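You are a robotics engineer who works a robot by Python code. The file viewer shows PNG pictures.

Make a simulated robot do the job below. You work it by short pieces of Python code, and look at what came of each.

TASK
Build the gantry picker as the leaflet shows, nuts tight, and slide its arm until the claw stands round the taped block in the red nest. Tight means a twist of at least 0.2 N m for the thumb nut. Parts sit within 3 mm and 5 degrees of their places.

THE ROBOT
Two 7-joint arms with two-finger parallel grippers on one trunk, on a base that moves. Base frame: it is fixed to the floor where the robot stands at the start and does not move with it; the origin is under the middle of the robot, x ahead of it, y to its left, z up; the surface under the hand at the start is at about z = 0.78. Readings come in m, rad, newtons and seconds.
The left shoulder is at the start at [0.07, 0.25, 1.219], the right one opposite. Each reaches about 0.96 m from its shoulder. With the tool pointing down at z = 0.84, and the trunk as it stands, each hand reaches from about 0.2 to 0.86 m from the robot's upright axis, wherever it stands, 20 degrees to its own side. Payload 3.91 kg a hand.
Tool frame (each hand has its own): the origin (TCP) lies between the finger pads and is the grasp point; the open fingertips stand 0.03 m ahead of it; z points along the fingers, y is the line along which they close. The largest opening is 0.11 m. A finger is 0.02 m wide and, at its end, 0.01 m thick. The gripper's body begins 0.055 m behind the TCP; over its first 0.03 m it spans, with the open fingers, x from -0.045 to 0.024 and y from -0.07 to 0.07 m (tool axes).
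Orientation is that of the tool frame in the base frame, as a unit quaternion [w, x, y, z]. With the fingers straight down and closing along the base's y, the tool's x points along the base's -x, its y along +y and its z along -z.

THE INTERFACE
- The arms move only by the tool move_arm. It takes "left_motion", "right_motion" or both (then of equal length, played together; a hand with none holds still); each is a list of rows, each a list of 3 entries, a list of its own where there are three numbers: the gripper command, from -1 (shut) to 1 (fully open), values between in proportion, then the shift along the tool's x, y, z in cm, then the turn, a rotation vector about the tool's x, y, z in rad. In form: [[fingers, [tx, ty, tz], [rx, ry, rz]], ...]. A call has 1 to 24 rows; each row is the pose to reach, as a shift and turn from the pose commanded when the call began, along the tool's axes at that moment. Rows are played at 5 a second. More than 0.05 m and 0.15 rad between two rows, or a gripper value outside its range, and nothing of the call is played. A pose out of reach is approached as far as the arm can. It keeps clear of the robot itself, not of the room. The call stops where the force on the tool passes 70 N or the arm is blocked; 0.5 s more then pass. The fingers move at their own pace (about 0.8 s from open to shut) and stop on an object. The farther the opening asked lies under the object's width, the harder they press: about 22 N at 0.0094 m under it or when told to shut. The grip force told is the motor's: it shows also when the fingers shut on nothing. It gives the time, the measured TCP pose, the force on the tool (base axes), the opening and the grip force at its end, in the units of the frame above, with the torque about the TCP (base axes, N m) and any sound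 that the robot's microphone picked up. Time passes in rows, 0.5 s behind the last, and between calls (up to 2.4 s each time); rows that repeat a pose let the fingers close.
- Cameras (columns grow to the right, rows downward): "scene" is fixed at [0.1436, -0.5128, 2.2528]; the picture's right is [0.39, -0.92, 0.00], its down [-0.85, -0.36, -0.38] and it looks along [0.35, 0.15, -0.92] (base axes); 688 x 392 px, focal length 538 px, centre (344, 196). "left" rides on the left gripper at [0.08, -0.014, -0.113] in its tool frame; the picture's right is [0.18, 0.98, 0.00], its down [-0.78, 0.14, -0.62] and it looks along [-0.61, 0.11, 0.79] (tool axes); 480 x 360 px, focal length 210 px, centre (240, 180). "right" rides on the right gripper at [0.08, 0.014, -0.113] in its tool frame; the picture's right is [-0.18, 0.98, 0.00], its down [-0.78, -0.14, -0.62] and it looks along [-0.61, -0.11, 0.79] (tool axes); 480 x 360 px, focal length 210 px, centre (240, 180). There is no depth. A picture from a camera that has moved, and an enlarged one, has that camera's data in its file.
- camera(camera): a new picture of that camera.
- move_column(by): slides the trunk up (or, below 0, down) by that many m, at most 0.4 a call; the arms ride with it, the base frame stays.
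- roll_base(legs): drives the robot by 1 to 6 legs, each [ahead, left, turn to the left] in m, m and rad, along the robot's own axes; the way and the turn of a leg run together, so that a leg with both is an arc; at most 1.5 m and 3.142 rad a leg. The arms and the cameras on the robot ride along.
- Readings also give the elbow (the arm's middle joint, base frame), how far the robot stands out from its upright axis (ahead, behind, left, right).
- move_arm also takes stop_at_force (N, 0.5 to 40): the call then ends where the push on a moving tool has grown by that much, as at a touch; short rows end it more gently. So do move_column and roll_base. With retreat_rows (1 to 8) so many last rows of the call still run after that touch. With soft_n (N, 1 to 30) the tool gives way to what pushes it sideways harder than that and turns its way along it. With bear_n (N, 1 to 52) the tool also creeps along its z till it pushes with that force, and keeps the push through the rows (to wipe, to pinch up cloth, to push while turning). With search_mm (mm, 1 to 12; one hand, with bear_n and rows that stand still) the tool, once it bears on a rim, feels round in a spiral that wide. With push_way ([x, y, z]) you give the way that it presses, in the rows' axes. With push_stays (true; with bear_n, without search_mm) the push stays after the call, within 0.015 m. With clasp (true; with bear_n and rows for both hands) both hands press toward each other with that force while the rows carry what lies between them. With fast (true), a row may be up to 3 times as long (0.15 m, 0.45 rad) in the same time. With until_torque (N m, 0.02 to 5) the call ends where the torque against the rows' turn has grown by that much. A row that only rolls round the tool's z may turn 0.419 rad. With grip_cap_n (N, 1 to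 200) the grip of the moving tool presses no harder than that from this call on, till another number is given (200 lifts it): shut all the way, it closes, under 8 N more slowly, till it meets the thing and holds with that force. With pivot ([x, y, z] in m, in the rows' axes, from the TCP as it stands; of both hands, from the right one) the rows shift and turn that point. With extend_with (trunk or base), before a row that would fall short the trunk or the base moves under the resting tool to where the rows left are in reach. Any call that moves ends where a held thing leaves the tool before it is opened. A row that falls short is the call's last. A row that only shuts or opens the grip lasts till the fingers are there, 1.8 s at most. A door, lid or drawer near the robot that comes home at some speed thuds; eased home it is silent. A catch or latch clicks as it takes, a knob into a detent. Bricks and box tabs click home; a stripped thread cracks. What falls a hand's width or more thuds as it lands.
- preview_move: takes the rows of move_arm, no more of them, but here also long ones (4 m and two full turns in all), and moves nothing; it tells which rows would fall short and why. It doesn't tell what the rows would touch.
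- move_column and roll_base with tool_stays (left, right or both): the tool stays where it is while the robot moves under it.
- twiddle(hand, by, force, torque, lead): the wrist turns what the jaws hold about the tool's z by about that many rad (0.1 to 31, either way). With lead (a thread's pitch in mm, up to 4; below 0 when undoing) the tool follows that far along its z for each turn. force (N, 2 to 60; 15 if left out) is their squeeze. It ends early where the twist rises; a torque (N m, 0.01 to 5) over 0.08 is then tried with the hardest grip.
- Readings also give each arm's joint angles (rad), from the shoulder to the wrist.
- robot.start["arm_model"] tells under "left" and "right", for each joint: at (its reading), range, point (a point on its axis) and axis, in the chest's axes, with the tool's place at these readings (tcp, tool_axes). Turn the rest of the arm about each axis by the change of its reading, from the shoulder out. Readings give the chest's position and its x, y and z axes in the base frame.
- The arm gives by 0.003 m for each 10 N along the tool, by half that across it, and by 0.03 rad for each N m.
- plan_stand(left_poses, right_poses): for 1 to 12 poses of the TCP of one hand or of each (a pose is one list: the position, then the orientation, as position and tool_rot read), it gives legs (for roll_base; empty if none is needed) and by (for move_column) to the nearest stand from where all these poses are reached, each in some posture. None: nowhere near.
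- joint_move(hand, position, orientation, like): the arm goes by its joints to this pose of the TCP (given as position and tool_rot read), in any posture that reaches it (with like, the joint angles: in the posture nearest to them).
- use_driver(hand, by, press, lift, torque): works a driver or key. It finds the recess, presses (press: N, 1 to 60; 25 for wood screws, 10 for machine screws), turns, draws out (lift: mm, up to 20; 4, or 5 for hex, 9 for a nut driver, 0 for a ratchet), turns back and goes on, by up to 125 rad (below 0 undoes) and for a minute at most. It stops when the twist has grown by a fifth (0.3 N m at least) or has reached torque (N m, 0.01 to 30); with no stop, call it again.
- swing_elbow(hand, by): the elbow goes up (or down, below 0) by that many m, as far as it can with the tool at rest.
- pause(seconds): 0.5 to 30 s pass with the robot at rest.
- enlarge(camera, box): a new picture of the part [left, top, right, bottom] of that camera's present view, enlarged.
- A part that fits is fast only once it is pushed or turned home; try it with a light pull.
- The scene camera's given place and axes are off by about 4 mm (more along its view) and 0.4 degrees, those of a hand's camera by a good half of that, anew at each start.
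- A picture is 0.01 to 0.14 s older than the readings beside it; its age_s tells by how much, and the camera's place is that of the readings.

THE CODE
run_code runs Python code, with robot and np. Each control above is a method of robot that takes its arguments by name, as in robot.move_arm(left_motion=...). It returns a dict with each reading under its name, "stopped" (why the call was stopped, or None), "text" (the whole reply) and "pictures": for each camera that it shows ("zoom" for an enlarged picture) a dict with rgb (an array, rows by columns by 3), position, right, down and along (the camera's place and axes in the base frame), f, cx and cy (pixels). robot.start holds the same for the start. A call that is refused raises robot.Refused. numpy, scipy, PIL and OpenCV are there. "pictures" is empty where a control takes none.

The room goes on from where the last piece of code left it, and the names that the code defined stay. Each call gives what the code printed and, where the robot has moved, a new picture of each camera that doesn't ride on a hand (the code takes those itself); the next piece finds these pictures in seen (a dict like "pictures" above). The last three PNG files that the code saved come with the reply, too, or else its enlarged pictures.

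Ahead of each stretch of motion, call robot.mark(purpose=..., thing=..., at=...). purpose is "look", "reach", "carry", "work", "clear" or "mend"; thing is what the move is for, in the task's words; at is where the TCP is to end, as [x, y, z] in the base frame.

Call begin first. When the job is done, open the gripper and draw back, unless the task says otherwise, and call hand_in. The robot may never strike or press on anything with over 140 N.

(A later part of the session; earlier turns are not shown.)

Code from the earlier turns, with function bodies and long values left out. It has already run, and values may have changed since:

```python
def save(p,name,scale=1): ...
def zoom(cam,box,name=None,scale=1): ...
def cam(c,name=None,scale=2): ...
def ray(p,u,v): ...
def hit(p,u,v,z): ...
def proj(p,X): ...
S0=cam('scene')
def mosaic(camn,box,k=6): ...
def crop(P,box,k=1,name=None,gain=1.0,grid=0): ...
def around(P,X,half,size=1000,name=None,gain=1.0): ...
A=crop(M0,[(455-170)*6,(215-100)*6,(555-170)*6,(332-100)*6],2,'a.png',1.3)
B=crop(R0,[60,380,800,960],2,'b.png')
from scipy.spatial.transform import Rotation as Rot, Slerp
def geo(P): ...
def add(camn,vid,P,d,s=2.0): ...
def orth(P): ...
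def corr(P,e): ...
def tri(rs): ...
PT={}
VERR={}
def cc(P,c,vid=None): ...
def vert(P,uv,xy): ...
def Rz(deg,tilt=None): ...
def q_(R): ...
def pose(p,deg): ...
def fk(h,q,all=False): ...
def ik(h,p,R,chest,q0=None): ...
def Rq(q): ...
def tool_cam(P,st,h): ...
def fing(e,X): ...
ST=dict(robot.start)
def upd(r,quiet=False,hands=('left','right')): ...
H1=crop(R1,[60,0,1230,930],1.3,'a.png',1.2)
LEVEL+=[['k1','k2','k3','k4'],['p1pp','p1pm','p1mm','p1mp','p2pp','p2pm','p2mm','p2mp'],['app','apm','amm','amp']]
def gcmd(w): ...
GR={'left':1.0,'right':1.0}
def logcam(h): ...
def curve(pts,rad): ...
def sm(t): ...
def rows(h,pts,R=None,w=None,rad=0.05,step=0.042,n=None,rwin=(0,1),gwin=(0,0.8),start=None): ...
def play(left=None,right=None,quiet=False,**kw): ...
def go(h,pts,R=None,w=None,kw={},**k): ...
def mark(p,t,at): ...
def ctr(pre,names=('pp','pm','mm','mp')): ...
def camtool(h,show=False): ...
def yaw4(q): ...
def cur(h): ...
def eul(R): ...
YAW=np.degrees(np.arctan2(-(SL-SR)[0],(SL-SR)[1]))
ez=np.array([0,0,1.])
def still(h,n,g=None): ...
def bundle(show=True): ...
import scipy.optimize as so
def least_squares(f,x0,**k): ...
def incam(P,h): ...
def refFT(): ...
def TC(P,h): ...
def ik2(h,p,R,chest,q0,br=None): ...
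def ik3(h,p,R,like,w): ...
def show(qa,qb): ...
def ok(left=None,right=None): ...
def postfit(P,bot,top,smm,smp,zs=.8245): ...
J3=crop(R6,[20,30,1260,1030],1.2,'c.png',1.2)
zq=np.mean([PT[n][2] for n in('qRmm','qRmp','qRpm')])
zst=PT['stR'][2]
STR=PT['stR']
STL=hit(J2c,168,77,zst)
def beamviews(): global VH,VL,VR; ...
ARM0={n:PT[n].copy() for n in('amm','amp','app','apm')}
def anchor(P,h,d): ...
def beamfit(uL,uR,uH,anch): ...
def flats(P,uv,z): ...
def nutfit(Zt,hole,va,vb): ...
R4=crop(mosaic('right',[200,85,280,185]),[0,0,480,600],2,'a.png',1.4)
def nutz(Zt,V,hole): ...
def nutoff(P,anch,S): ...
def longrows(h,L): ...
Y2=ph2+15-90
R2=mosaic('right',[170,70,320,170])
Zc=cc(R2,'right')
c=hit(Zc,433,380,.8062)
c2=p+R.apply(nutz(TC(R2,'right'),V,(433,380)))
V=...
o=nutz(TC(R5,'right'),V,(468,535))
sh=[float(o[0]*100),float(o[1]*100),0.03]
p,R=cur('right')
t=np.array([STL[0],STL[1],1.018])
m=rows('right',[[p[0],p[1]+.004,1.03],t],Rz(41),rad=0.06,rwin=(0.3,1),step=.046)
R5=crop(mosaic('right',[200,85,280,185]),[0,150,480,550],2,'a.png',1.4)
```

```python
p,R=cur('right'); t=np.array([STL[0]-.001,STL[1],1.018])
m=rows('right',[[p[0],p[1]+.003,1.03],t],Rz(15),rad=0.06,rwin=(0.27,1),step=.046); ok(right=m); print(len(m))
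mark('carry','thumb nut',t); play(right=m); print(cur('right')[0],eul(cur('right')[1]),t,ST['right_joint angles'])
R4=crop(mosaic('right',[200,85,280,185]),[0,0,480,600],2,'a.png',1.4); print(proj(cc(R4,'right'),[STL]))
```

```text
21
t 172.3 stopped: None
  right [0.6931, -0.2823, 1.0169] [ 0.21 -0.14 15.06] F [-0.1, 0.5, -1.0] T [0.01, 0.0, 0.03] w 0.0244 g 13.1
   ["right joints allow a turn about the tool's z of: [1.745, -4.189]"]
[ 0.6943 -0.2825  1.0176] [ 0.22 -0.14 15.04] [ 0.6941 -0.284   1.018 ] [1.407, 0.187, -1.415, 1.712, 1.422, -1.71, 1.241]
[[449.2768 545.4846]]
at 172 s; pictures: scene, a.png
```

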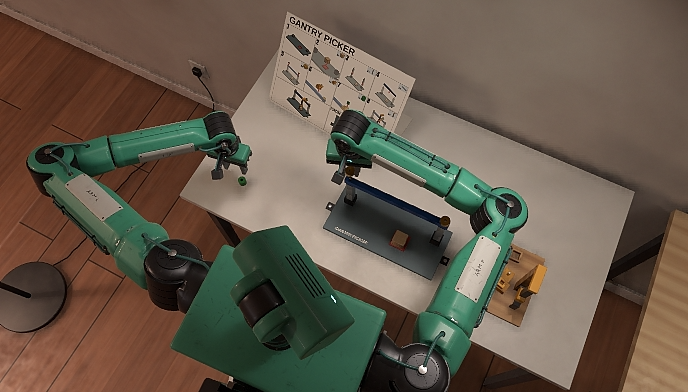

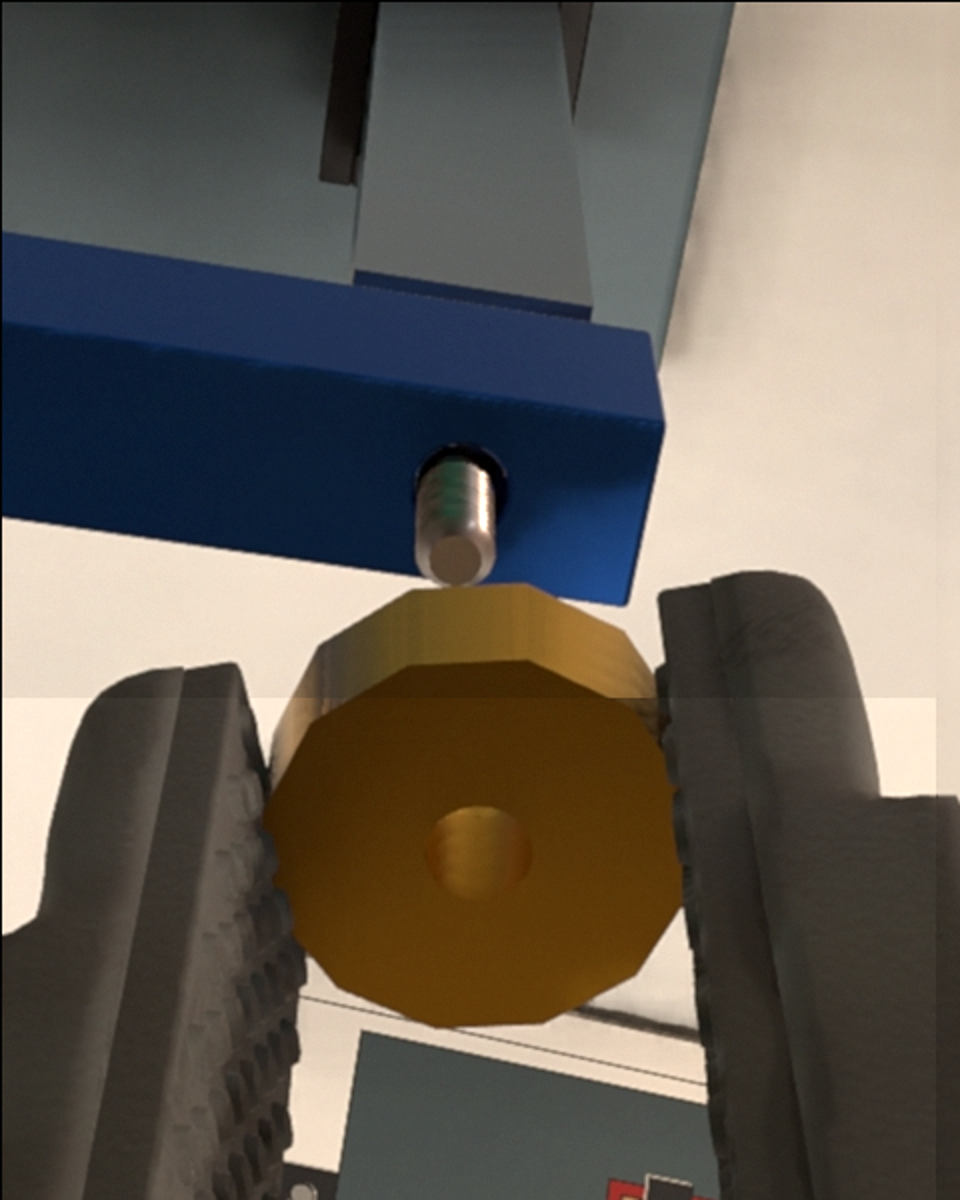

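```python
Zt=TC(R4,'right')
def nutpose(Zt,top,bot,hole):
    def model(x):
        Rm=Rot.from_rotvec([x[3],x[4],0]); P=lambda k,dz:x[:3]+Rm.apply([.01346*np.cos(x[5]+k*np.pi/6),.01346*np.sin(x[5]+k*np.pi/6),dz])
        return np.array([P(k,0) for k in top]+[P(k,x[6]) for k in bot]+[x[:3]])
    U=np.array(list(top.values())+list(bot.values())+[hole],float)
    s=so.least_squares(lambda x:np.r_[(proj(Zt,model(x))-U).ravel(),(x[6]-.010)/.0002],[0,0,.02,0,0,0.2,.01],x_scale=[.001]*3+[.02]*3+[.001]); print(s.x[:3],np.degrees(s.x[3:6]),s.x[6],np.abs(s.fun).max()); return s.x
x=nutpose(Zt,{-2:(309,723),-1:(409,665),0:(527,659),1:(633,707),4:(637,974),5:(543,1024),6:(434,1028),7:(338,989)},{-2:(320,645),-1:(414,590),0:(525,584),1:(623,629)},(479,853))
print('first nut, for comparison'); nutpose(Zt,{0:(495,661),1:(598,690),4:(657,962),5:(571,1021),6:(464,1038),7:(359,1008),-2:(292,747),-1:(380,681)},{0:(495,585),1:(600,618),-1:(383,605),-2:(300,674)},(478,858))
Zc=cc(R4,'right'); p,R=cur('right')
print('post w',np.linalg.norm(hit(Zc,354,269,zq)-hit(Zc,592,307,zq)))
NO=x[:3]; s=hit(Zc,456,560,zst); print(s,STL)
for n,u,z in(('eLmp',(665,424),zq+.02),('eLqm',(354,269),zq),('eLqp',(592,307),zq)): PT[n]=hit(Zc,*u,z)-s+STL
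nb=p+R.apply(NO+[0,0,.0155]); d=s-nb; print(d)
```

```text
[-0.0013  0.0001  0.0206] [ 0.0086  0.1005 22.36  ] 0.010060811562748535 2.287851014446801
first nut, for comparison
[-0.0017 -0.      0.0208] [-0.2045 -1.0895 14.0525] 0.01014186193860654 6.822708253256792
post w 0.019913687934507096
[ 0.6963 -0.2834  0.9538] [ 0.6951 -0.284   0.9538]
[ 0.0007 -0.0015 -0.0277]
at 172 s; pictures: none, as the robot has not moved
```

```python
t=p+d+[0,0,.003]; mark('carry','thumb nut',t-.011*ez)
go('right',[t],step=0.01); print(cur('right')[0],eul(cur('right')[1]),t)
R5=crop(mosaic('right',[200,85,280,185]),[0,150,480,550],2,'a.png',1.4)
```

```text
t 173.4 stopped: None
  right [0.6957, -0.2853, 0.993] [ 0.21 -0.14 14.95] F [0.4, -1.2, -0.5] T [-0.04, 0.04, 0.02] w 0.0244 g 13.4
   ["right joints allow a turn about the tool's z of: [1.745, -4.189]"]
[ 0.6945 -0.2858  0.9922] [ 0.26 -0.07 14.96] [ 0.695  -0.284   0.9929]
at 173 s; pictures: scene, a.png
```

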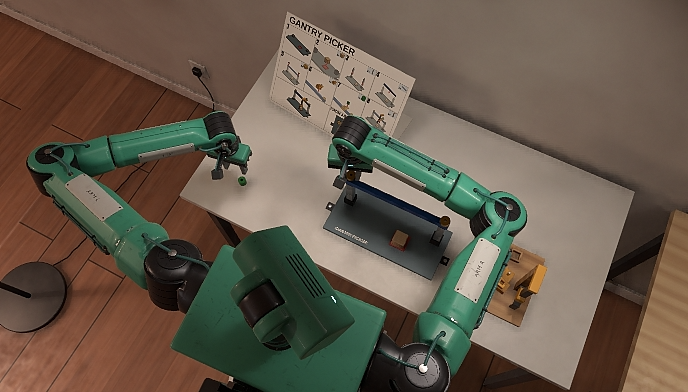

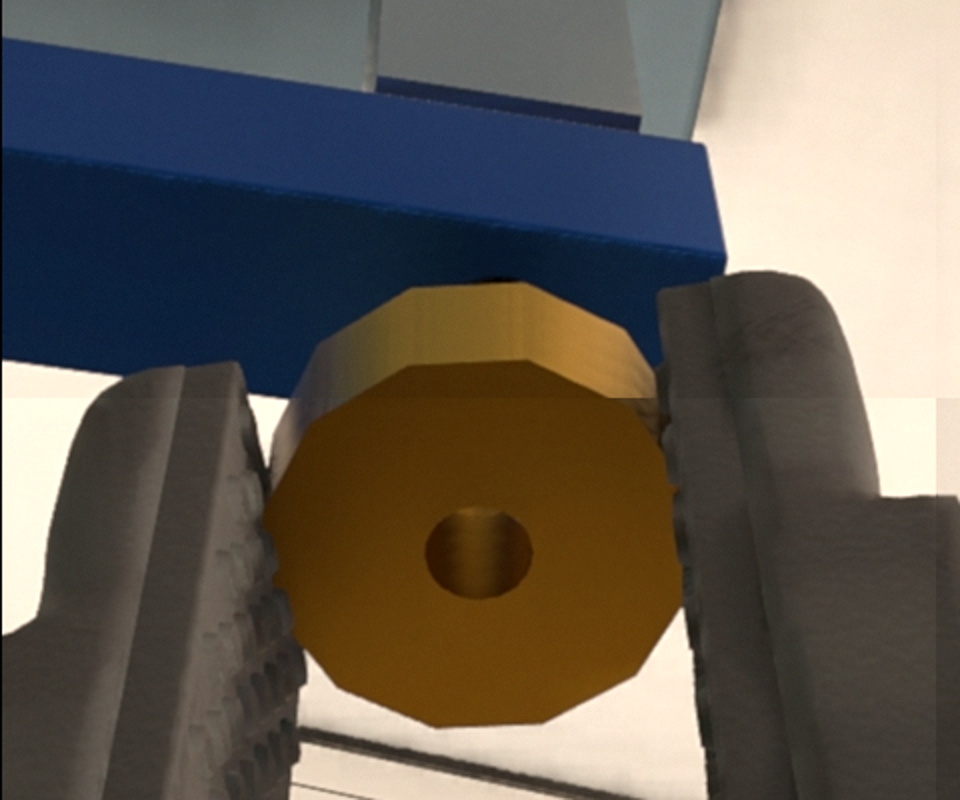

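```python
d=nutoff(R5,dict(eLmp=(727,259),eLqm=(377,76),eLqp=(641,116)),STL)
assert np.abs(d[:2]).max()<.0025
p,R=cur('right'); t=p+[d[0],d[1],0]
go('right',[t-.001*ez,t-.0135*ez],rad=.0005,step=.0015,kw=dict(stop_at_force=2.5)); print(cur('right')[0],eul(cur('right')[1]))
R5=crop(mosaic('right',[200,85,280,185]),[0,150,480,550],2,'a.png',1.4)
```

```text
anchor shift [-0.0002  0.0001 -0.0004]
stud - nut [-0.0002  0.001  -0.0023] [-0.0004  0.001  -0.0019]
t 176.0 stopped: stopped in row 11 (right hand): the force on the tool changed by as much as was asked; the commanded pose now lies on the row's line, as far along as the tool got
  right [0.6941, -0.2841, 0.9827] [ 0.21 -0.14 14.95] F [-0.4, 0.5, 0.7] T [-0.04, -0.09, 0.0] w 0.0244 g 13.1
   ["right joints allow a turn about the tool's z of: [1.92, -4.189]", "stopped in row 11 (right hand): the force on the tool changed by as much as was asked; the commanded pose now lies on the row's line, as far along as the tool got"]
[ 0.6944 -0.285   0.9823] [ 0.09 -0.08 15.03]
at 176 s; pictures: scene, a.png
```

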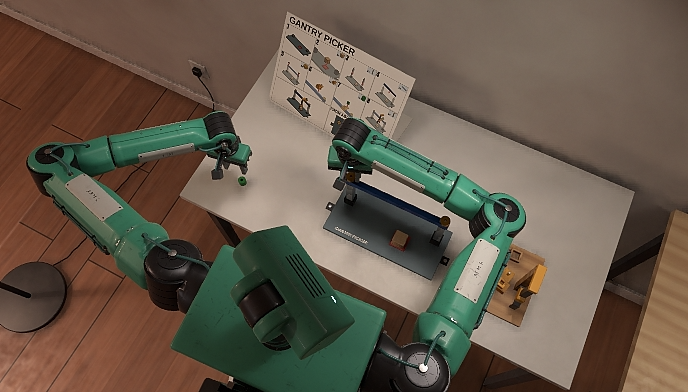

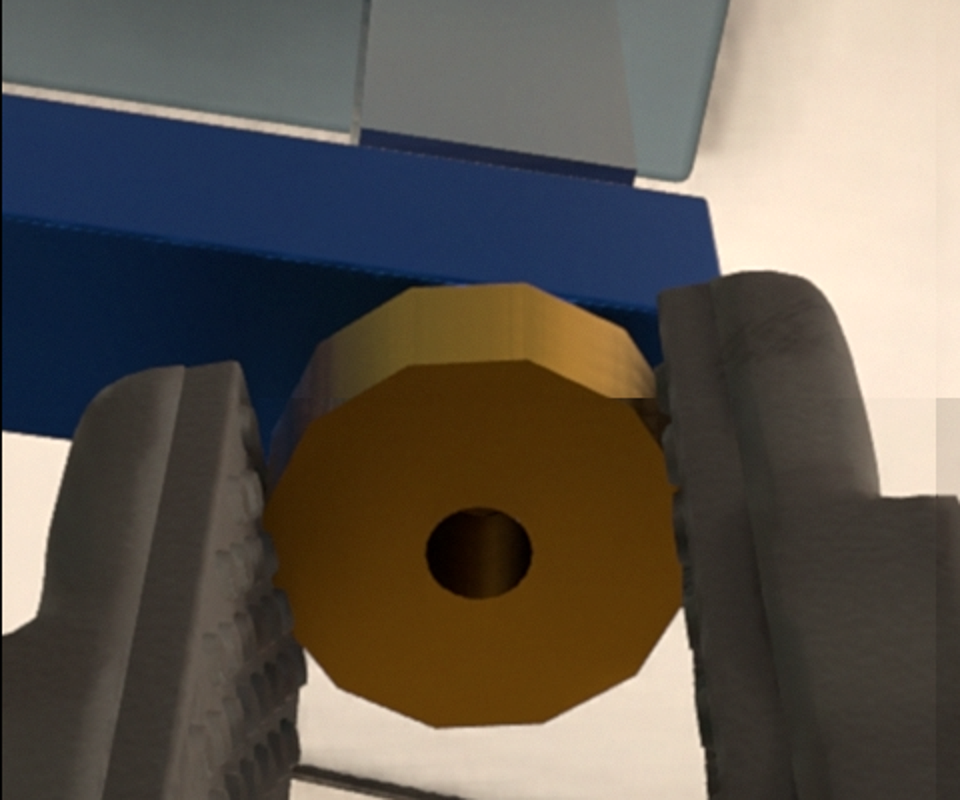

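```python
p,R=cur('right'); mark('work','thumb nut',p-.004*ez); g=GR['right']
play(right=[[g,[0,0,0],[0,0,0.1428*i]] for i in range(1,12)],bear_n=3,pivot=[float(NO[0]),float(NO[1]),0.0])
assert ST['stopped'] is None and np.abs(ST['right_force']).max()<6
go_=gcmd(.035); sh=[-0.12,0,-0.08]
m=[[go_,[0,0,0],[0,0,0]],[go_,sh,[0,0,-0.12]]]+[[go_,sh,[0,0,-float(a)]] for a in np.r_[np.linspace(0.45,2.78,7),np.pi-0.128]]
ok(right=m); play(right=m,grip_cap_n=200); print(cur('right')[0],eul(cur('right')[1]),ST['right_joint angles'])
R5=crop(mosaic('right',[200,85,280,185]),[0,150,480,550],2,'a.png',1.4)
```

```text
t 178.7 stopped: None
  right [0.6949, -0.2829, 0.982] [  0.18   0.14 -74.89] F [1.4, 2.1, 0.6] T [0.05, -0.01, 0.02] w 0.0244 g 14.1
   ["right joints allow a turn about the tool's z of: [0.349, -5.76]"]
t 181.3 stopped: None
  right [0.6953, -0.2838, 0.9828] [ 0.01  0.16 97.7 ] F [0.0, 0.1, -0.3] T [0.03, -0.01, -0.01] w 0.0344 g 0.0
   ["right joints allow a turn about the tool's z of: [3.316, -2.793]"]
[ 0.6945 -0.2841  0.9822] [-0.04  0.1  97.79] [1.405, 0.194, -1.503, 1.702, 1.41, -1.625, -0.209]
at 181 s; pictures: scene, a.png
```

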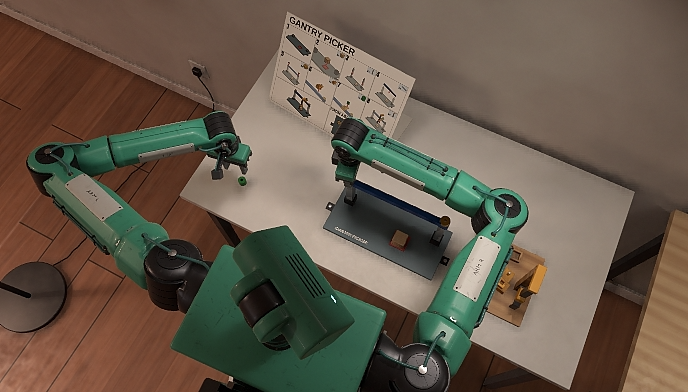

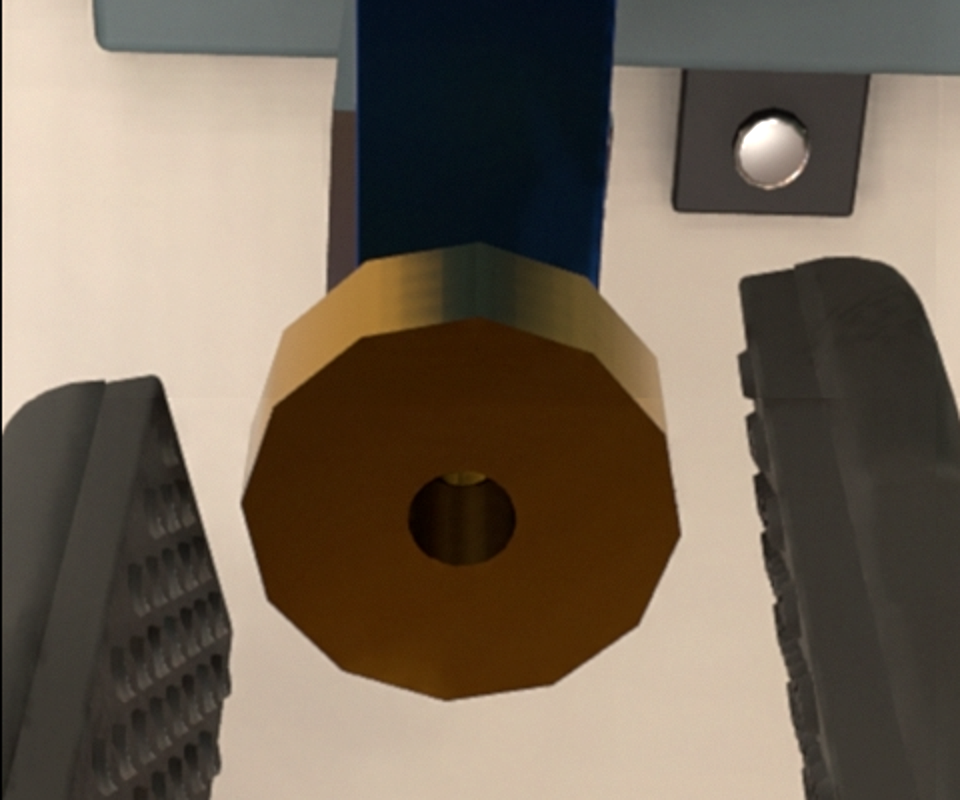

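```python
V=[(479,317),(593,353),(666,433),(681,533),(639,625),(552,685),(445,701),(341,670),(267,599),(242,502),(273,407),(361,338)]
o=nutz(TC(R5,'right'),V,(462,518)); print(o)
sh=[float(o[0]*80),float(o[1]*80),0.05]
play(right=[[gcmd(.030),sh,[0,0,0]]])
r=robot.twiddle(hand='right',by=31,force=15,torque=0.3,lead=1.0); upd(r,hands=['right']); logcam('right'); GR['right']=gcmd(ST['right_gripper_width']); print(cur('right')[0],ST['right_joint angles'])
R5=crop(mosaic('right',[200,85,280,185]),[0,150,480,550],2,'a.png',1.4)
```

```text
[ 0.0013 -0.0005  0.0207]
t 182.0 stopped: None
  right [0.6957, -0.2849, 0.9821] [ 0.01  0.16 97.7 ] F [-0.9, 0.0, -0.5] T [-0.03, 0.01, -0.01] w 0.0296 g 0.0
   ["right joints allow a turn about the tool's z of: [3.316, -2.793]"]
t 239.6 stopped: the twist at the wrist rose to the torque asked for
  right [0.6972, -0.2817, 0.9804] [-0.55 -0.38 -7.79] F [-1.3, 0.4, 0.8] T [0.0, 0.02, 0.03] w 0.0394 g 0.0
   ['fingers rolled: 23.754', 'strokes: 10', 'stopped: the twist at the wrist rose to the torque asked for']
[ 0.6971 -0.283   0.9797] [1.086, 0.108, -1.141, 1.688, 1.089, -1.963, 1.513]
at 240 s; pictures: scene, a.png
```

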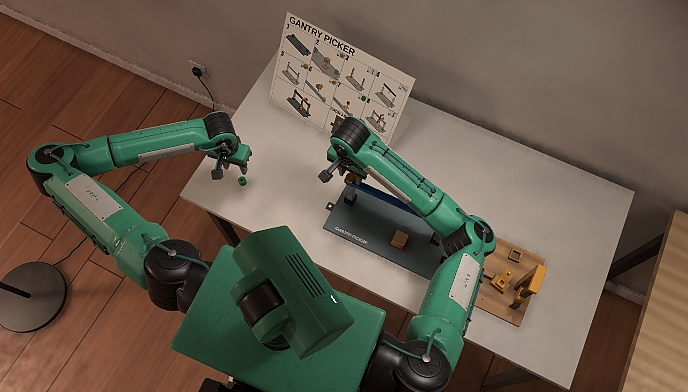

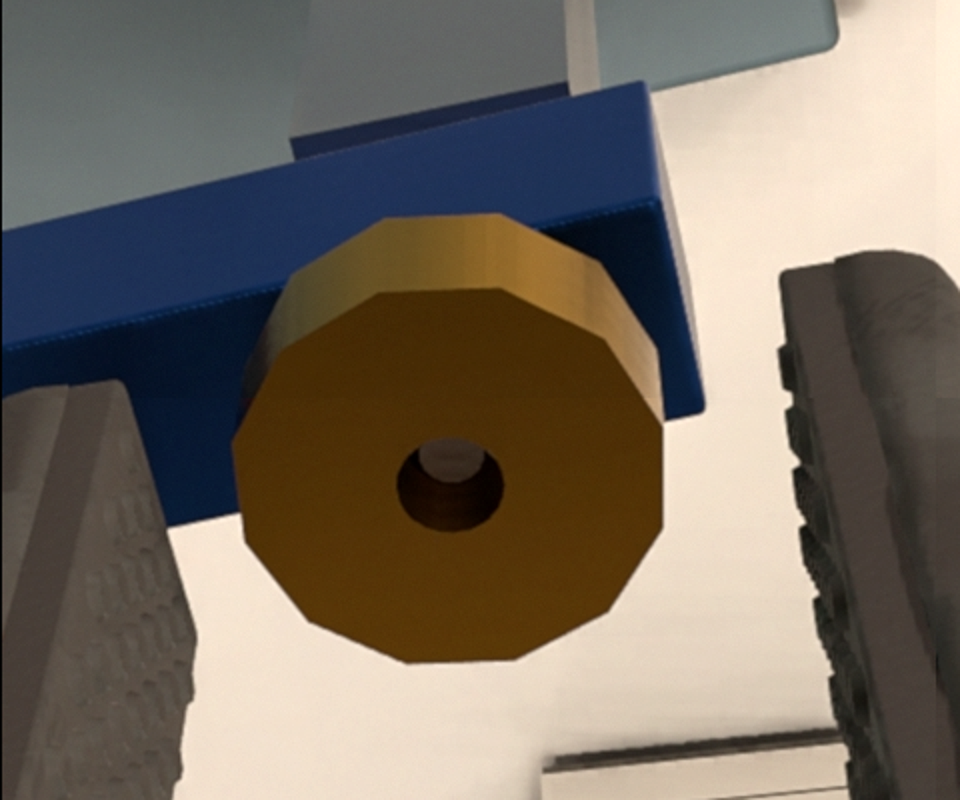

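```python
V=[(498,288),(602,337),(662,425),(663,525),(609,612),(517,659),(407,663),(310,622),(245,541),(233,443),(280,351),(379,293)]
p,R=cur('right'); print('nut top',p+R.apply(nutz(TC(R5,'right'),V,(450,485))))
Ac=cc(A,'scene'); Jc=cc(J3,'right','r6'); Hc=cc(H1,'right','r1'); Bc=cc(B,'right','r0')
def t2(*a):
    X=tri([ray(P,*u) for P,u in a]); return X,max(np.abs(proj(P,X)-u).max() for P,u in a)
CP={}
for n,ua,uj in [('bosspp',(551,741),(1028,544)),('bosspm',(633,806),(916,538)),('bossmm',(575,879),(908,421)),('bossmp',(493,815),(1026,430)),('bodypp',(505,715),(1086,540)),('bodypm',(662,840),(878,524)),('bodymm',(589,934),(866,380)),('bodymp',(431,810),(1088,398)),('botmm',(566,956),(886,354)),('botmp',(408,829),(1097,370))]:
    CP[n],e=t2((Ac,ua),(Jc,uj))
for n in('cpp','cpm','cmm','cmp','cpin','ctpp','ctpm'): CP[n]=PT[n]
q=np.array([CP['body'+n] for n in('pp','pm','mm','mp')]); CY=yaw4(q); CC=np.mean([CP['boss'+n] for n in('pp','pm','mm','mp')],0); print(CY,CC,np.degrees(np.arctan2(*(PT['cpin']-CC)[[1,0]])))
RC=Rot.from_euler('z',CY,degrees=True)
for n in CP: print(n,(RC.inv().apply(CP[n]-[CC[0],CC[1],.7908])*1000).round(1))
RP=Rot.from_euler('z',YAW,degrees=True); AP={}
for n,a in [('foot mp',[(Ac,(642,1103)),(Jc,(698,241))]),('foot mm',[(Ac,(714,1139)),(Hc,(125,195))]),('jaw top mp',[(Ac,(692,1063)),(Jc,(606,277)),(Hc,(294,169))]),('jaw top mm',[(Ac,(777,1100)),(Jc,(507,296)),(Hc,(190,182))]),('jaw top pp',[(Ac,(783,846)),(Jc,(728,601)),(Hc,(260,531))]),('jaw top pm',[(Jc,(641,614)),(Hc,(168,541))]),('col base mp',[(Ac,(772,970)),(Jc,(580,444))]),('col base mm',[(Ac,(839,1001)),(Hc,(236,323))]),('stand base mp',[(Ac,(699,893)),(Jc,(834,501))]),('stand top pp',[(Ac,(982,605)),(Jc,(568,1081))]),('stand seam pp',[(Ac,(965,620)),(Jc,(609,1020))]),('stand seam mp',[(Ac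,(927,708)),(Jc,(539,895))])]:
    AP[n],e=t2(*a); print(n,AP[n],RP.inv().apply(AP[n]),round(e,1))
for n in ARM0: print(n,ARM0[n],RP.inv().apply(ARM0[n]))
print('beam line',RP.inv().apply(STL),RP.inv().apply(STR),'nest',RP.inv().apply(ctr('n')))
```

```text
nut top [ 0.6946 -0.284   0.9566]
-20.095746615758085 [ 0.6216 -0.7548  0.823 ] -19.137035054093676
bosspp [11.5 11.3 30.6]
bosspm [ 10.9 -10.9  34.2]
bossmm [-11.7 -11.2  34.6]
bossmp [-10.7  10.7  29.2]
bodypp [13.  22.1 20.6]
bodypm [ 12.6 -20.8  24.5]
bodymm [-15.4 -21.6  23. ]
bodymp [-14.2  21.3  15.2]
botmm [-15.4 -22.1   2. ]
botmp [-17.   22.    3.6]
cpp [ 4.3  5.6 36.1]
cpm [ 4.5 -5.  36.6]
cmm [-6.7 -5.2 36.8]
cmp [-7.   5.4 36.2]
cpin [33.4  0.6 36.9]
ctpp [46.1 15.  22.3]
ctpm [ 46.8 -12.6  21.7]
foot mp [ 0.5695 -0.7923  0.8083] [ 0.625  -0.7493  0.8083] 0.6
foot mm [ 0.568  -0.8094  0.8081] [ 0.6247 -0.7665  0.8081] 0.8
jaw top mp [ 0.5673 -0.7913  0.8552] [ 0.6227 -0.7485  0.8552] 5.6
jaw top mm [ 0.566  -0.8092  0.856 ] [ 0.6227 -0.7665  0.856 ] 5.8
jaw top pp [ 0.6214 -0.7958  0.8583] [ 0.677  -0.7491  0.8583] 4.0
jaw top pm [ 0.6201 -0.8133  0.8586] [ 0.6769 -0.7667  0.8586] 0.9
col base mp [ 0.5854 -0.795   0.8838] [ 0.641  -0.7509  0.8838] 0.3
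col base mm [ 0.5838 -0.8095  0.8856] [ 0.6405 -0.7655  0.8856] 0.7
stand base mp [ 0.625  -0.7938  0.7933] [ 0.6804 -0.7469  0.7933] 0.2
stand top pp [ 0.6457 -0.7953  0.9722] [ 0.7012 -0.7468  0.9722] 0.2
stand seam pp [ 0.6476 -0.7966  0.9557] [ 0.7031 -0.748   0.9557] 0.8
stand seam mp [ 0.6259 -0.7941  0.9567] [ 0.6813 -0.7471  0.9567] 3.2
amm [ 0.5752 -0.8118  0.9848] [ 0.632  -0.7684  0.9848]
amp [ 0.5769 -0.7904  0.9848] [ 0.6322 -0.7469  0.9848]
app [ 0.6462 -0.7965  0.9852] [ 0.7017 -0.748   0.9852]
apm [ 0.6446 -0.8175  0.9852] [ 0.7017 -0.769   0.9852]
beam line [ 0.7137 -0.2333  0.9538] [ 0.7141 -0.5038  0.9538] nest [ 0.6657 -0.4134  0.7968]
at 240 s; pictures: none, as the robot has not moved
```

```python
Sc=cc(S0,'scene'); Rt=Rz(85.9); p0=np.array([.686,-.4205,.956])
def intool(u,v,ax,val):
    o,d=ray(Sc,330+u/9,160+v/9); o=Rt.inv().apply(o-p0); d=Rt.inv().apply(d); return (o+d*(val-o[ax])/d[ax]).round(3)
print('motor box',intool(465,200,0,-.045),intool(458,243,0,-.045)); print('body',intool(466,408,2,-.055),intool(612,472,2,-.055),intool(480,335,2,-.088),intool(628,392,2,-.088))
print('cam',[intool(u,v,2,-.125) for u,v in[(912,285),(967,318),(1032,305),(1035,225),(975,200)]])
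CC=np.mean([PT[n] for n in('cpp','cpm','cmm','cmp')],0); CY=-19.6; RC=Rot.from_euler('z',CY,degrees=True)
def boxpts(lo,hi,n=9): return np.array(np.meshgrid(*[np.linspace(a,b,n) for a,b in zip(lo,hi)])).reshape(3,-1).T
HAND=np.vstack([boxpts([-.025,-.072,-.092],[.025,.072,-.055]),boxpts([-.046,-.03,-.092],[0,.03,-.055]),boxpts([.068,-.004,-.145],[.112,.036,-.10]),boxpts([.02,0,-.135],[.08,.022,-.105]),boxpts([-.012,-.04,-.055],[.012,.04,.0]),boxpts([-.01,-.03,0],[.01,.03,.03])]+[np.array([[r*np.cos(a),r*np.sin(a),z] for a in np.linspace(0,6.28,24)]) for r,z in[(.038,-.095),(.038,-.12),(.04,-.15),(.052,-.17),(.055,-.195)]])
OB=[([.62,-.77,.79],[.704,-.7455,.987])]
def clear(p,R):
    X=RP.inv().apply(p+R.apply(HAND)); return min(np.linalg.norm(np.maximum(0,np.maximum(np.array(lo)-X,X-np.array(hi))),axis=1).min() for lo,hi in OB)
print('nut2 check',clear(np.array([.569,-.7255,.826]),Rz(-78.5)))
def cgrasp(side,th,Rc,C):
    R=Rc*Rot.from_euler('x',-th,degrees=True)*Rz(side*90)
    tip=C+Rc.apply([0,-0.003*np.sin(np.radians(th))/.34,-0.0125+0.01*np.sin(np.radians(th))]); return tip-R.apply([0,0,.0295]),R
for side,th in[(-1,15),(-1,20),(-1,25),(1,30),(1,35)]:
    pg,Rg=cgrasp(side,th,RC,CC); print(side,th,pg,'clear',clear(pg,Rg).round(4),clear(pg+[0,0,.05],Rg).round(4))
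    for Y in(-.355,):
        Cb=RP.apply([.7139,Y,.9632]); pp_,Rp=cgrasp(side,th,RP,Cb); p,R=cur('right')
        print('   ',robot.preview_move(right_motion=longrows('right',[(p+.05*ez,R),([pg[0],pg[1]+.01,1.03],Rg),(pg,Rg),([pg[0],pg[1]+.01,1.04],Rg),(pp_+.05*ez,Rp),(pp_,Rp)]))['text'])
```

```text
motor box [-0.045  0.014 -0.089] [-0.045  0.015 -0.062]
body [-0.023  0.056 -0.055] [ 0.021  0.055 -0.055] [-0.024  0.048 -0.088] [ 0.018  0.045 -0.088]
cam [array([ 0.075, -0.001, -0.125]), array([ 0.092,  0.001, -0.125]), array([ 0.105, -0.01 , -0.125]), array([ 0.097, -0.031, -0.125]), array([ 0.08 , -0.031, -0.125])]
nut2 check 0.014404988053565328
-1 15 [ 0.6223 -0.7491  0.8458] clear 0.0059 0.0059
    every row is in reach
-1 20 [ 0.6229 -0.7475  0.8459] clear 0.0132 0.0132
    every row is in reach
-1 25 [ 0.6235 -0.7459  0.8457] clear 0.0173 0.0173
    every row is in reach
1 30 [ 0.624  -0.7444  0.8453] clear 0.0017 0.017
    every row is in reach
1 35 [ 0.6245 -0.743   0.8446] clear 0.0156 0.0168
    every row is in reach
at 240 s; pictures: scene
```

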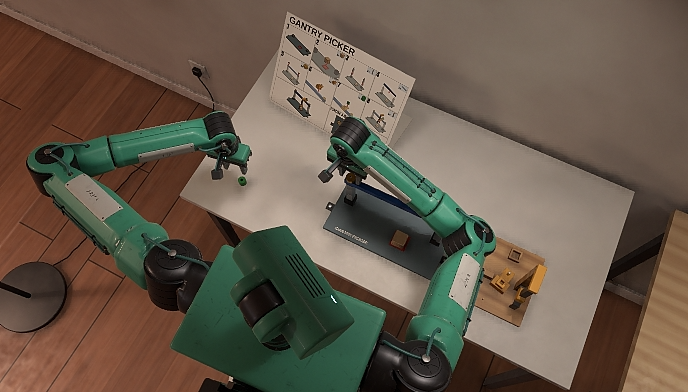

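```python
HAND=np.vstack([boxpts([-.025,-.06,-.092],[.025,.06,-.055]),boxpts([-.046,-.017,-.092],[0,.017,-.055]),boxpts([.068,-.004,-.145],[.112,.036,-.10]),boxpts([.02,0,-.135],[.08,.022,-.105]),boxpts([-.012,-.036,-.055],[.012,.036,.008]),boxpts([-.01,-.026,0],[.01,.026,.03])]+[np.array([[r*np.cos(a),r*np.sin(a),z] for a in np.linspace(0,6.28,24)]) for r,z in[(.038,-.095),(.038,-.12),(.04,-.15),(.052,-.17),(.055,-.195)]])
OB=[([.62,-.77,.79],[.704,-.7455,.987]),([.70,-.52,.79],[.728,-.217,.959])]
def pathclear(h,m):
    p0,R0=cur(h); return np.array([clear(p0+R0.apply(np.array(r[1])/100),R0*Rot.from_rotvec(r[2])) for r in m]).round(3)
print(ST['right_elbow'])
pg,Rg=cgrasp(-1,20,RC,CC); t=pg+.03*ez
mark('reach','carriage',t)
r=robot.swing_elbow(hand='right',by=0.15); upd(r,hands=['right']); logcam('right'); print(ST['right_elbow'],ST['right_joint angles'])
p,R=cur('right')
m=rows('right',[[p[0],p[1],1.04],[pg[0],pg[1]+.004,1.04],t],Rg,0.031,rad=[0.035,0.05],rwin=(0.06,0.76),step=.047); print(len(m),pathclear('right',m)); ok(right=m)
print(np.linalg.norm(np.diff([r[2] for r in m],axis=0),axis=1).max())
```

```text
[0.6092, -0.6198, 1.0402]
t 240.9 stopped: None
  right [0.6973, -0.2843, 0.9799] [-0.66 -0.39 -7.79] F [0.1, -0.3, 0.5] T [-0.01, 0.02, 0.01] w 0.0394 g 0.1
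[0.6484, -0.6509, 1.1951] [1.508, 0.188, -1.625, 1.691, 1.492, -1.524, 1.642]
24 [0.    0.006 0.025 0.044 0.049 0.049 0.048 0.048 0.048 0.048 0.047 0.048 0.068 0.101 0.082 0.043 0.022 0.021 0.02  0.018 0.017 0.017 0.017 0.017]
0.14260307632921798
at 241 s; pictures: scene
```

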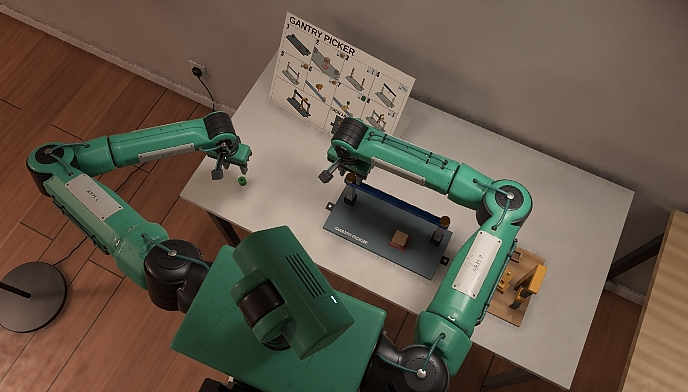

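```python
m=rows('right',[[p[0],p[1],1.04],[pg[0],pg[1]+.014,1.04],t+[0,.002,0]],Rg,0.031,rad=[0.035,0.05],rwin=(0.06,0.78),gwin=(.15,.8),step=.047); ok(right=m); assert pathclear('right',m)[4:].min()>.015
play(right=m); print(cur('right')[0],t,np.degrees((cur('right')[1]*Rg.inv()).as_rotvec()),ST['right_joint angles'],ST['right_elbow'])
R7=crop(mosaic('right',[190,70,330,210]),[0,0,840,840],1.5,'a.png',1.2); print(proj(cc(R7,'right'),[PT[n] for n in('cpp','cpm','cmm','cmp','cpin','ctpp')]))
```

```text
t 246.5 stopped: None
  right [0.6236, -0.7457, 0.8734] [  -0.27  -19.71 -109.38] F [-0.1, 0.3, 0.0] T [0.0, 0.0, -0.01] w 0.0305 g 0.1
   ["right joints allow a turn about the tool's z of: [0.175, -5.934]"]
[ 0.6246 -0.746   0.873 ] [ 0.6229 -0.7475  0.8759] [0.4043 0.2351 0.1944] [1.405, 1.161, -1.861, 2.049, 1.204, -1.545, 2.875] [0.4253, -0.9552, 1.1862]
[[474.3862 496.6574]
 [493.3665 586.3812]
 [374.5512 607.1181]
 [348.2243 518.9248]
 [809.6448 493.7439]
 [933.5487 224.3298]]
at 247 s; pictures: scene, a.png
```

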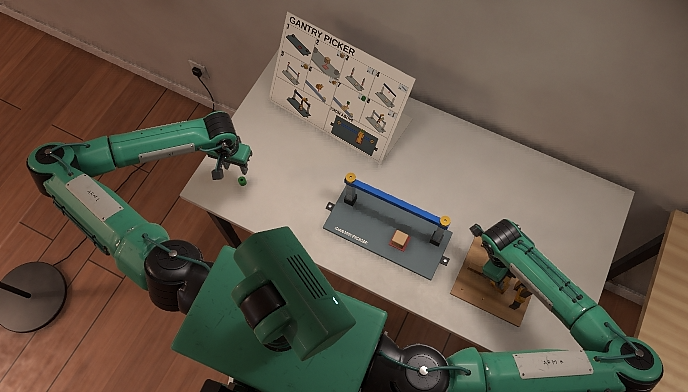

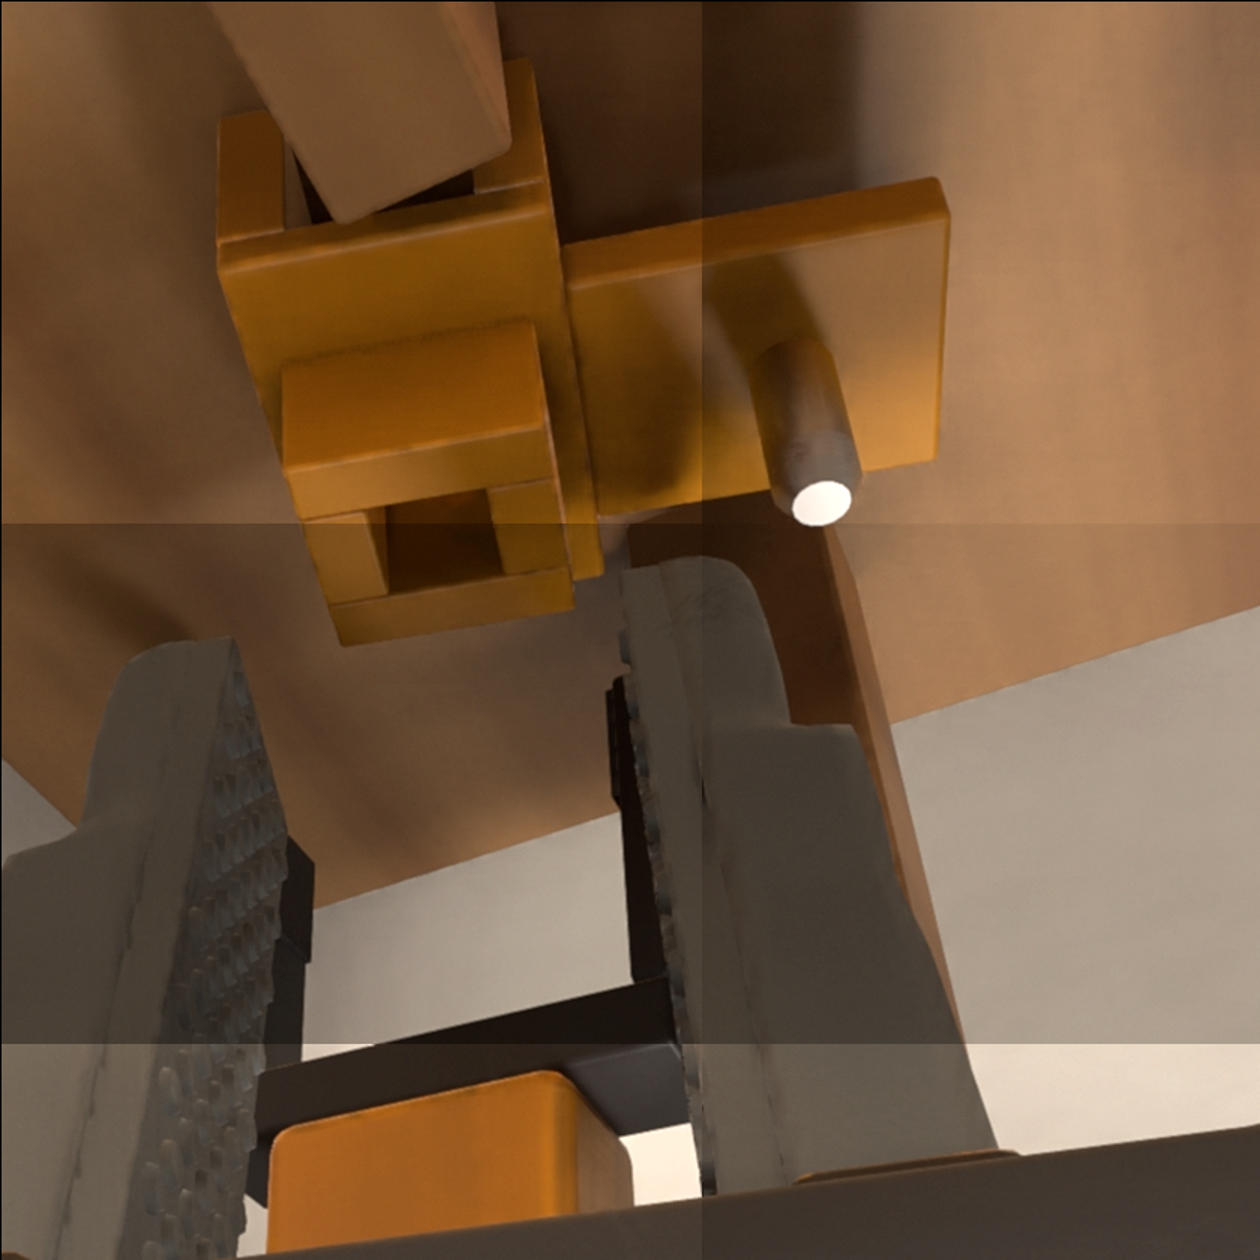

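```python
add('right','r7',R7,dict(cpp=(487,490),cpm=(504,575),cmm=(388,594),cmp=(363,511),cpin=(821,503),ctpp=(950,213),ctpm=(936,460),cBpp=(545,426),cBpm=(574,610),cBmm=(341,647),cBmp=(286,476),cYpp=(552,210),cYmp=(220,272),cYpm=(604,574),cUmp=(218,119)),3)
for n,ua,uj in [('cBpp',(551,741),(1028,544)),('cBpm',(633,806),(916,538)),('cBmm',(575,879),(908,421)),('cBmp',(493,815),(1026,430)),('cYpp',(505,715),(1086,540)),('cYpm',(662,840),(878,524)),('cYmm',(589,934),(866,380)),('cYmp',(431,810),(1088,398)),('cUmp',(408,829),(1097,370))]:
    add('scene','s',A,{n:ua}); add('right','r6',J3,{n:uj})
LEVEL+=[['cpp','cpm','cmm','cmp','cBpp','cBpm','cBmm','cBmp'],['cYpp','cYpm','cYmm','cYmp']]
refFT(); bundle(['st','sRmm']); print(VERR['r7'])
CC=(ctr('c')+ctr('cB'))/2; CY=np.mean([yaw4(np.array([PT['cY'+n] for n in('pp','pm','mm','mp')])),np.degrees(np.arctan2(*(PT['cpin']-CC)[[1,0]]))]); RC=Rot.from_euler('z',CY,degrees=True); print(CC,CY)
CM={n:RC.inv().apply(PT[n]-CC) for n in PT if n.startswith('c')}
for n in CM: print(n,(CM[n]*1000).round(1),end='; ')
Zc=cc(R7,'right','r7')
def onplane(P,u,X0,nrm): o,d=ray(P,*u); return o+d*((X0-o)@nrm)/(d@nrm)
print([(RC.inv().apply(onplane(Zc,u,PT['cYmp'],RC.apply([0,1,0]))-CC)*1000).round(1) for u in[(285,231),(474,194),(529,58)]])
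Q=cc(R7,'right'); sh=hit(Q,*proj(Zc,CC),CC[2])-CC; print('view shift',sh,Q['position']-Zc['position'])
pg,Rg=cgrasp(-1,20,RC,CC+Q['position']-Zc['position']); print(pg)
```

```text
scene [-0.002  -0.0022  0.0032  0.0019 -0.0078  0.0043]
left [-0.0009 -0.0011  0.0015  0.0011 -0.0003  0.0001]
right [0.0006 0.001  0.0022 0.0038 0.002  0.0002]
sRmm [ 0.6613 -0.5666  0.8243] 2.0
stR [ 0.6765 -0.5538  0.9536] 0.3
rms 0.8354954134285438 bad []
[-0.0005  0.     -0.0002 -0.0001 -0.     -0.0001]
[ 0.6212 -0.7543  0.8266] -19.205765558896232
cmm [-5.4 -5.4 -0. ]; cmp [-5.7  5.2 -0. ]; cpin [33.9 -0.1  2.3]; cpm [ 5.6 -5.4  0. ]; cpp [5.5 5.3 0. ]; ctpm [ 47.8 -13.6 -14.3]; ctpp [ 47.8  14.  -14.4]; cBmm [-11.2 -11.1  -0. ]; cBmp [-11.3  11.1   0. ]; cBpm [ 11.3 -11.1   0. ]; cBpp [11.2 11.3 -0. ]; cUmp [-14.5  21.8 -36. ]; cYmm [-14.2 -21.9 -14.3]; cYmp [-14.4  21.6 -14.3]; cYpm [ 14.5 -21.7 -14.3]; cYpp [ 14.4  21.6 -14.3]; [array([ -8.5,  21.6, -18.1]), array([  8.1,  21.6, -18.3]), array([ 14.3,  21.6, -36.4])]
view shift [ 0.0005 -0.0003  0.    ] [ 0.0004 -0.0004 -0.0001]
[ 0.6239 -0.748   0.8451]
at 247 s; pictures: none, as the robot has not moved
```

```python
t=pg+.0007*ez; mark('reach','carriage',t)
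m=rows('right',[t+.016*ez,t],Rg,0.029,rad=.005,step=0.008,rwin=(0,.5),gwin=(0,1)); ok(right=m)
play(right=m,stop_at_force=3); print(cur('right')[0],t)
assert ST['stopped'] is None
play(right=[[gcmd(.026),[0,0,0],[0,0,0]],[gcmd(.008),[0,0,0],[0,0,0]]]); print(cur('right')[0],ST['right_joint angles']); GC=cur('right')
R8=crop(mosaic('right',[200,70,330,180]),[0,0,780,660],1.5,'a.png',1.2)
```

```text
t 248.3 stopped: None
  right [0.6235, -0.7465, 0.8453] [   0.04  -20.08 -109.36] F [0.5, 0.6, -0.6] T [0.0, 0.03, 0.02] w 0.0305 g 0.0
   ["right joints allow a turn about the tool's z of: [0.175, -5.934]"]
[ 0.6243 -0.7485  0.8469] [ 0.6239 -0.748   0.8458]
t 249.2 stopped: None
  right [0.6228, -0.7472, 0.8464] [   0.26  -19.79 -109.47] F [0.6, -0.1, 0.6] T [0.01, 0.0, -0.02] w 0.0222 g 22.5
   ["right joints allow a turn about the tool's z of: [0.175, -5.934]"]
[ 0.6242 -0.7472  0.8461] [1.354, 1.143, -1.873, 2.019, 1.154, -1.499, 2.892]
at 249 s; pictures: scene, a.png
```

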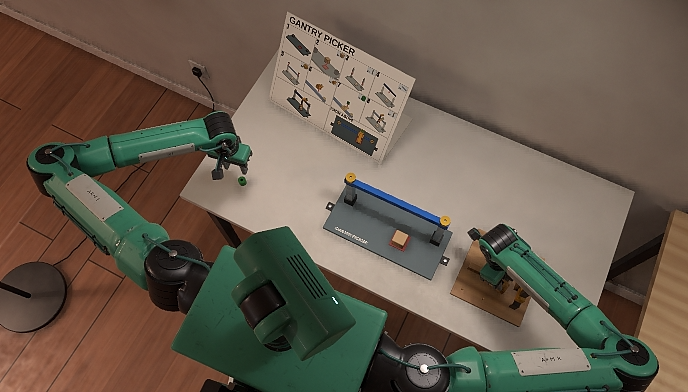

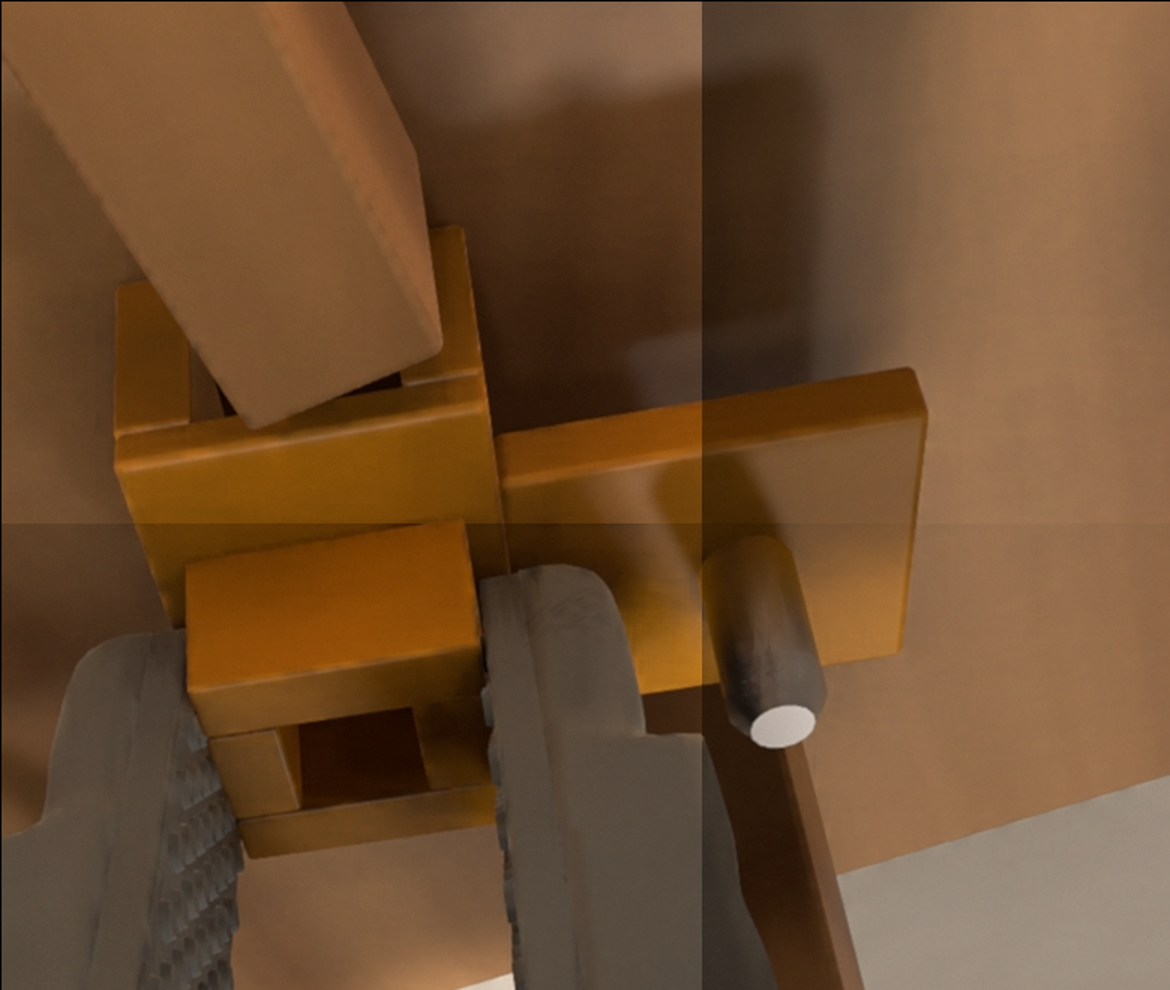

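```python
CM['cUpp']=np.array([.0144,.0217,-.0362])
def pnp(P,M,d,T0,R0):
    X=np.array([M[n] for n in d]); U=np.array(list(d.values()),float)
    f=lambda x:(proj(P,T0+x[:3]+(Rot.from_rotvec(x[3:])*R0).apply(X))-U).ravel()
    s=so.least_squares(f,np.zeros(6),x_scale=[.001]*3+[.02]*3); print('pnp res',np.abs(s.fun).max().round(1)); return T0+s.x[:3],Rot.from_rotvec(s.x[3:])*R0
Tc,Rc_=pnp(cc(R8,'right'),CM,dict(cpp=(412,707),cpm=(429,790),cmm=(300,809),cmp=(274,728),cpin=(783,726),ctpp=(928,412),ctpm=(901,654),cBpp=(480,643),cBmp=(189,695),cBmm=(249,859),cYpp=(488,406),cYmp=(116,471),cUmp=(116,287),cUpp=(463,223)),CC,RC)
print(Tc,Rc_.as_euler('xyz',degrees=True))
p,R=cur('right'); offC=R.inv().apply(Tc-p); RCt=R.inv()*RC
YM=-0.355; Cb=RP.apply([.7139,YM,.9428+.036+.008]); Rp=RP*RCt.inv(); t=Cb-Rp.apply(offC)
m=rows('right',[[p[0],p[1]+.004,1.045],[t[0],t[1],1.045],t],Rp,rad=[0.05,0.03],rwin=(0.3,.9)); ok(right=m); print(pathclear('right',m))
mark('carry','carriage',t); play(right=m); print(cur('right')[0],t,np.degrees((cur('right')[1]*Rp.inv()).as_rotvec()),ST['right_joint angles'],ST['right_elbow'])
R8=crop(mosaic('right',[190,0,330,200]),[0,0,840,1200],1.5,'a.png',1.2)
```

```text
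pnp res 3.6
[ 0.622  -0.7539  0.8265] [  0.198   -0.4979 -19.9276]
[0.017 0.017 0.018 0.021 0.022 0.029 0.068 0.108 0.081 0.058 0.054 0.054 0.054 0.054 0.048 0.031 0.02  0.016]
t 254.4 stopped: None
  right [0.6862, -0.3965, 1.0048] [  0.09 -19.72 -94.29] F [-0.9, -0.6, -0.1] T [-0.01, -0.01, -0.04] w 0.0222 g 22.0
   ["right joints allow a turn about the tool's z of: [0.175, -6.109]"]
[ 0.6873 -0.3978  1.0054] [ 0.687  -0.3983  1.0064] [-0.0847  0.3723 -0.0024] [2.103, 0.089, -2.285, 1.81, 2.005, -1.222, 3.018] [0.6041, -0.6162, 1.4125]
at 254 s; pictures: scene, a.png
```

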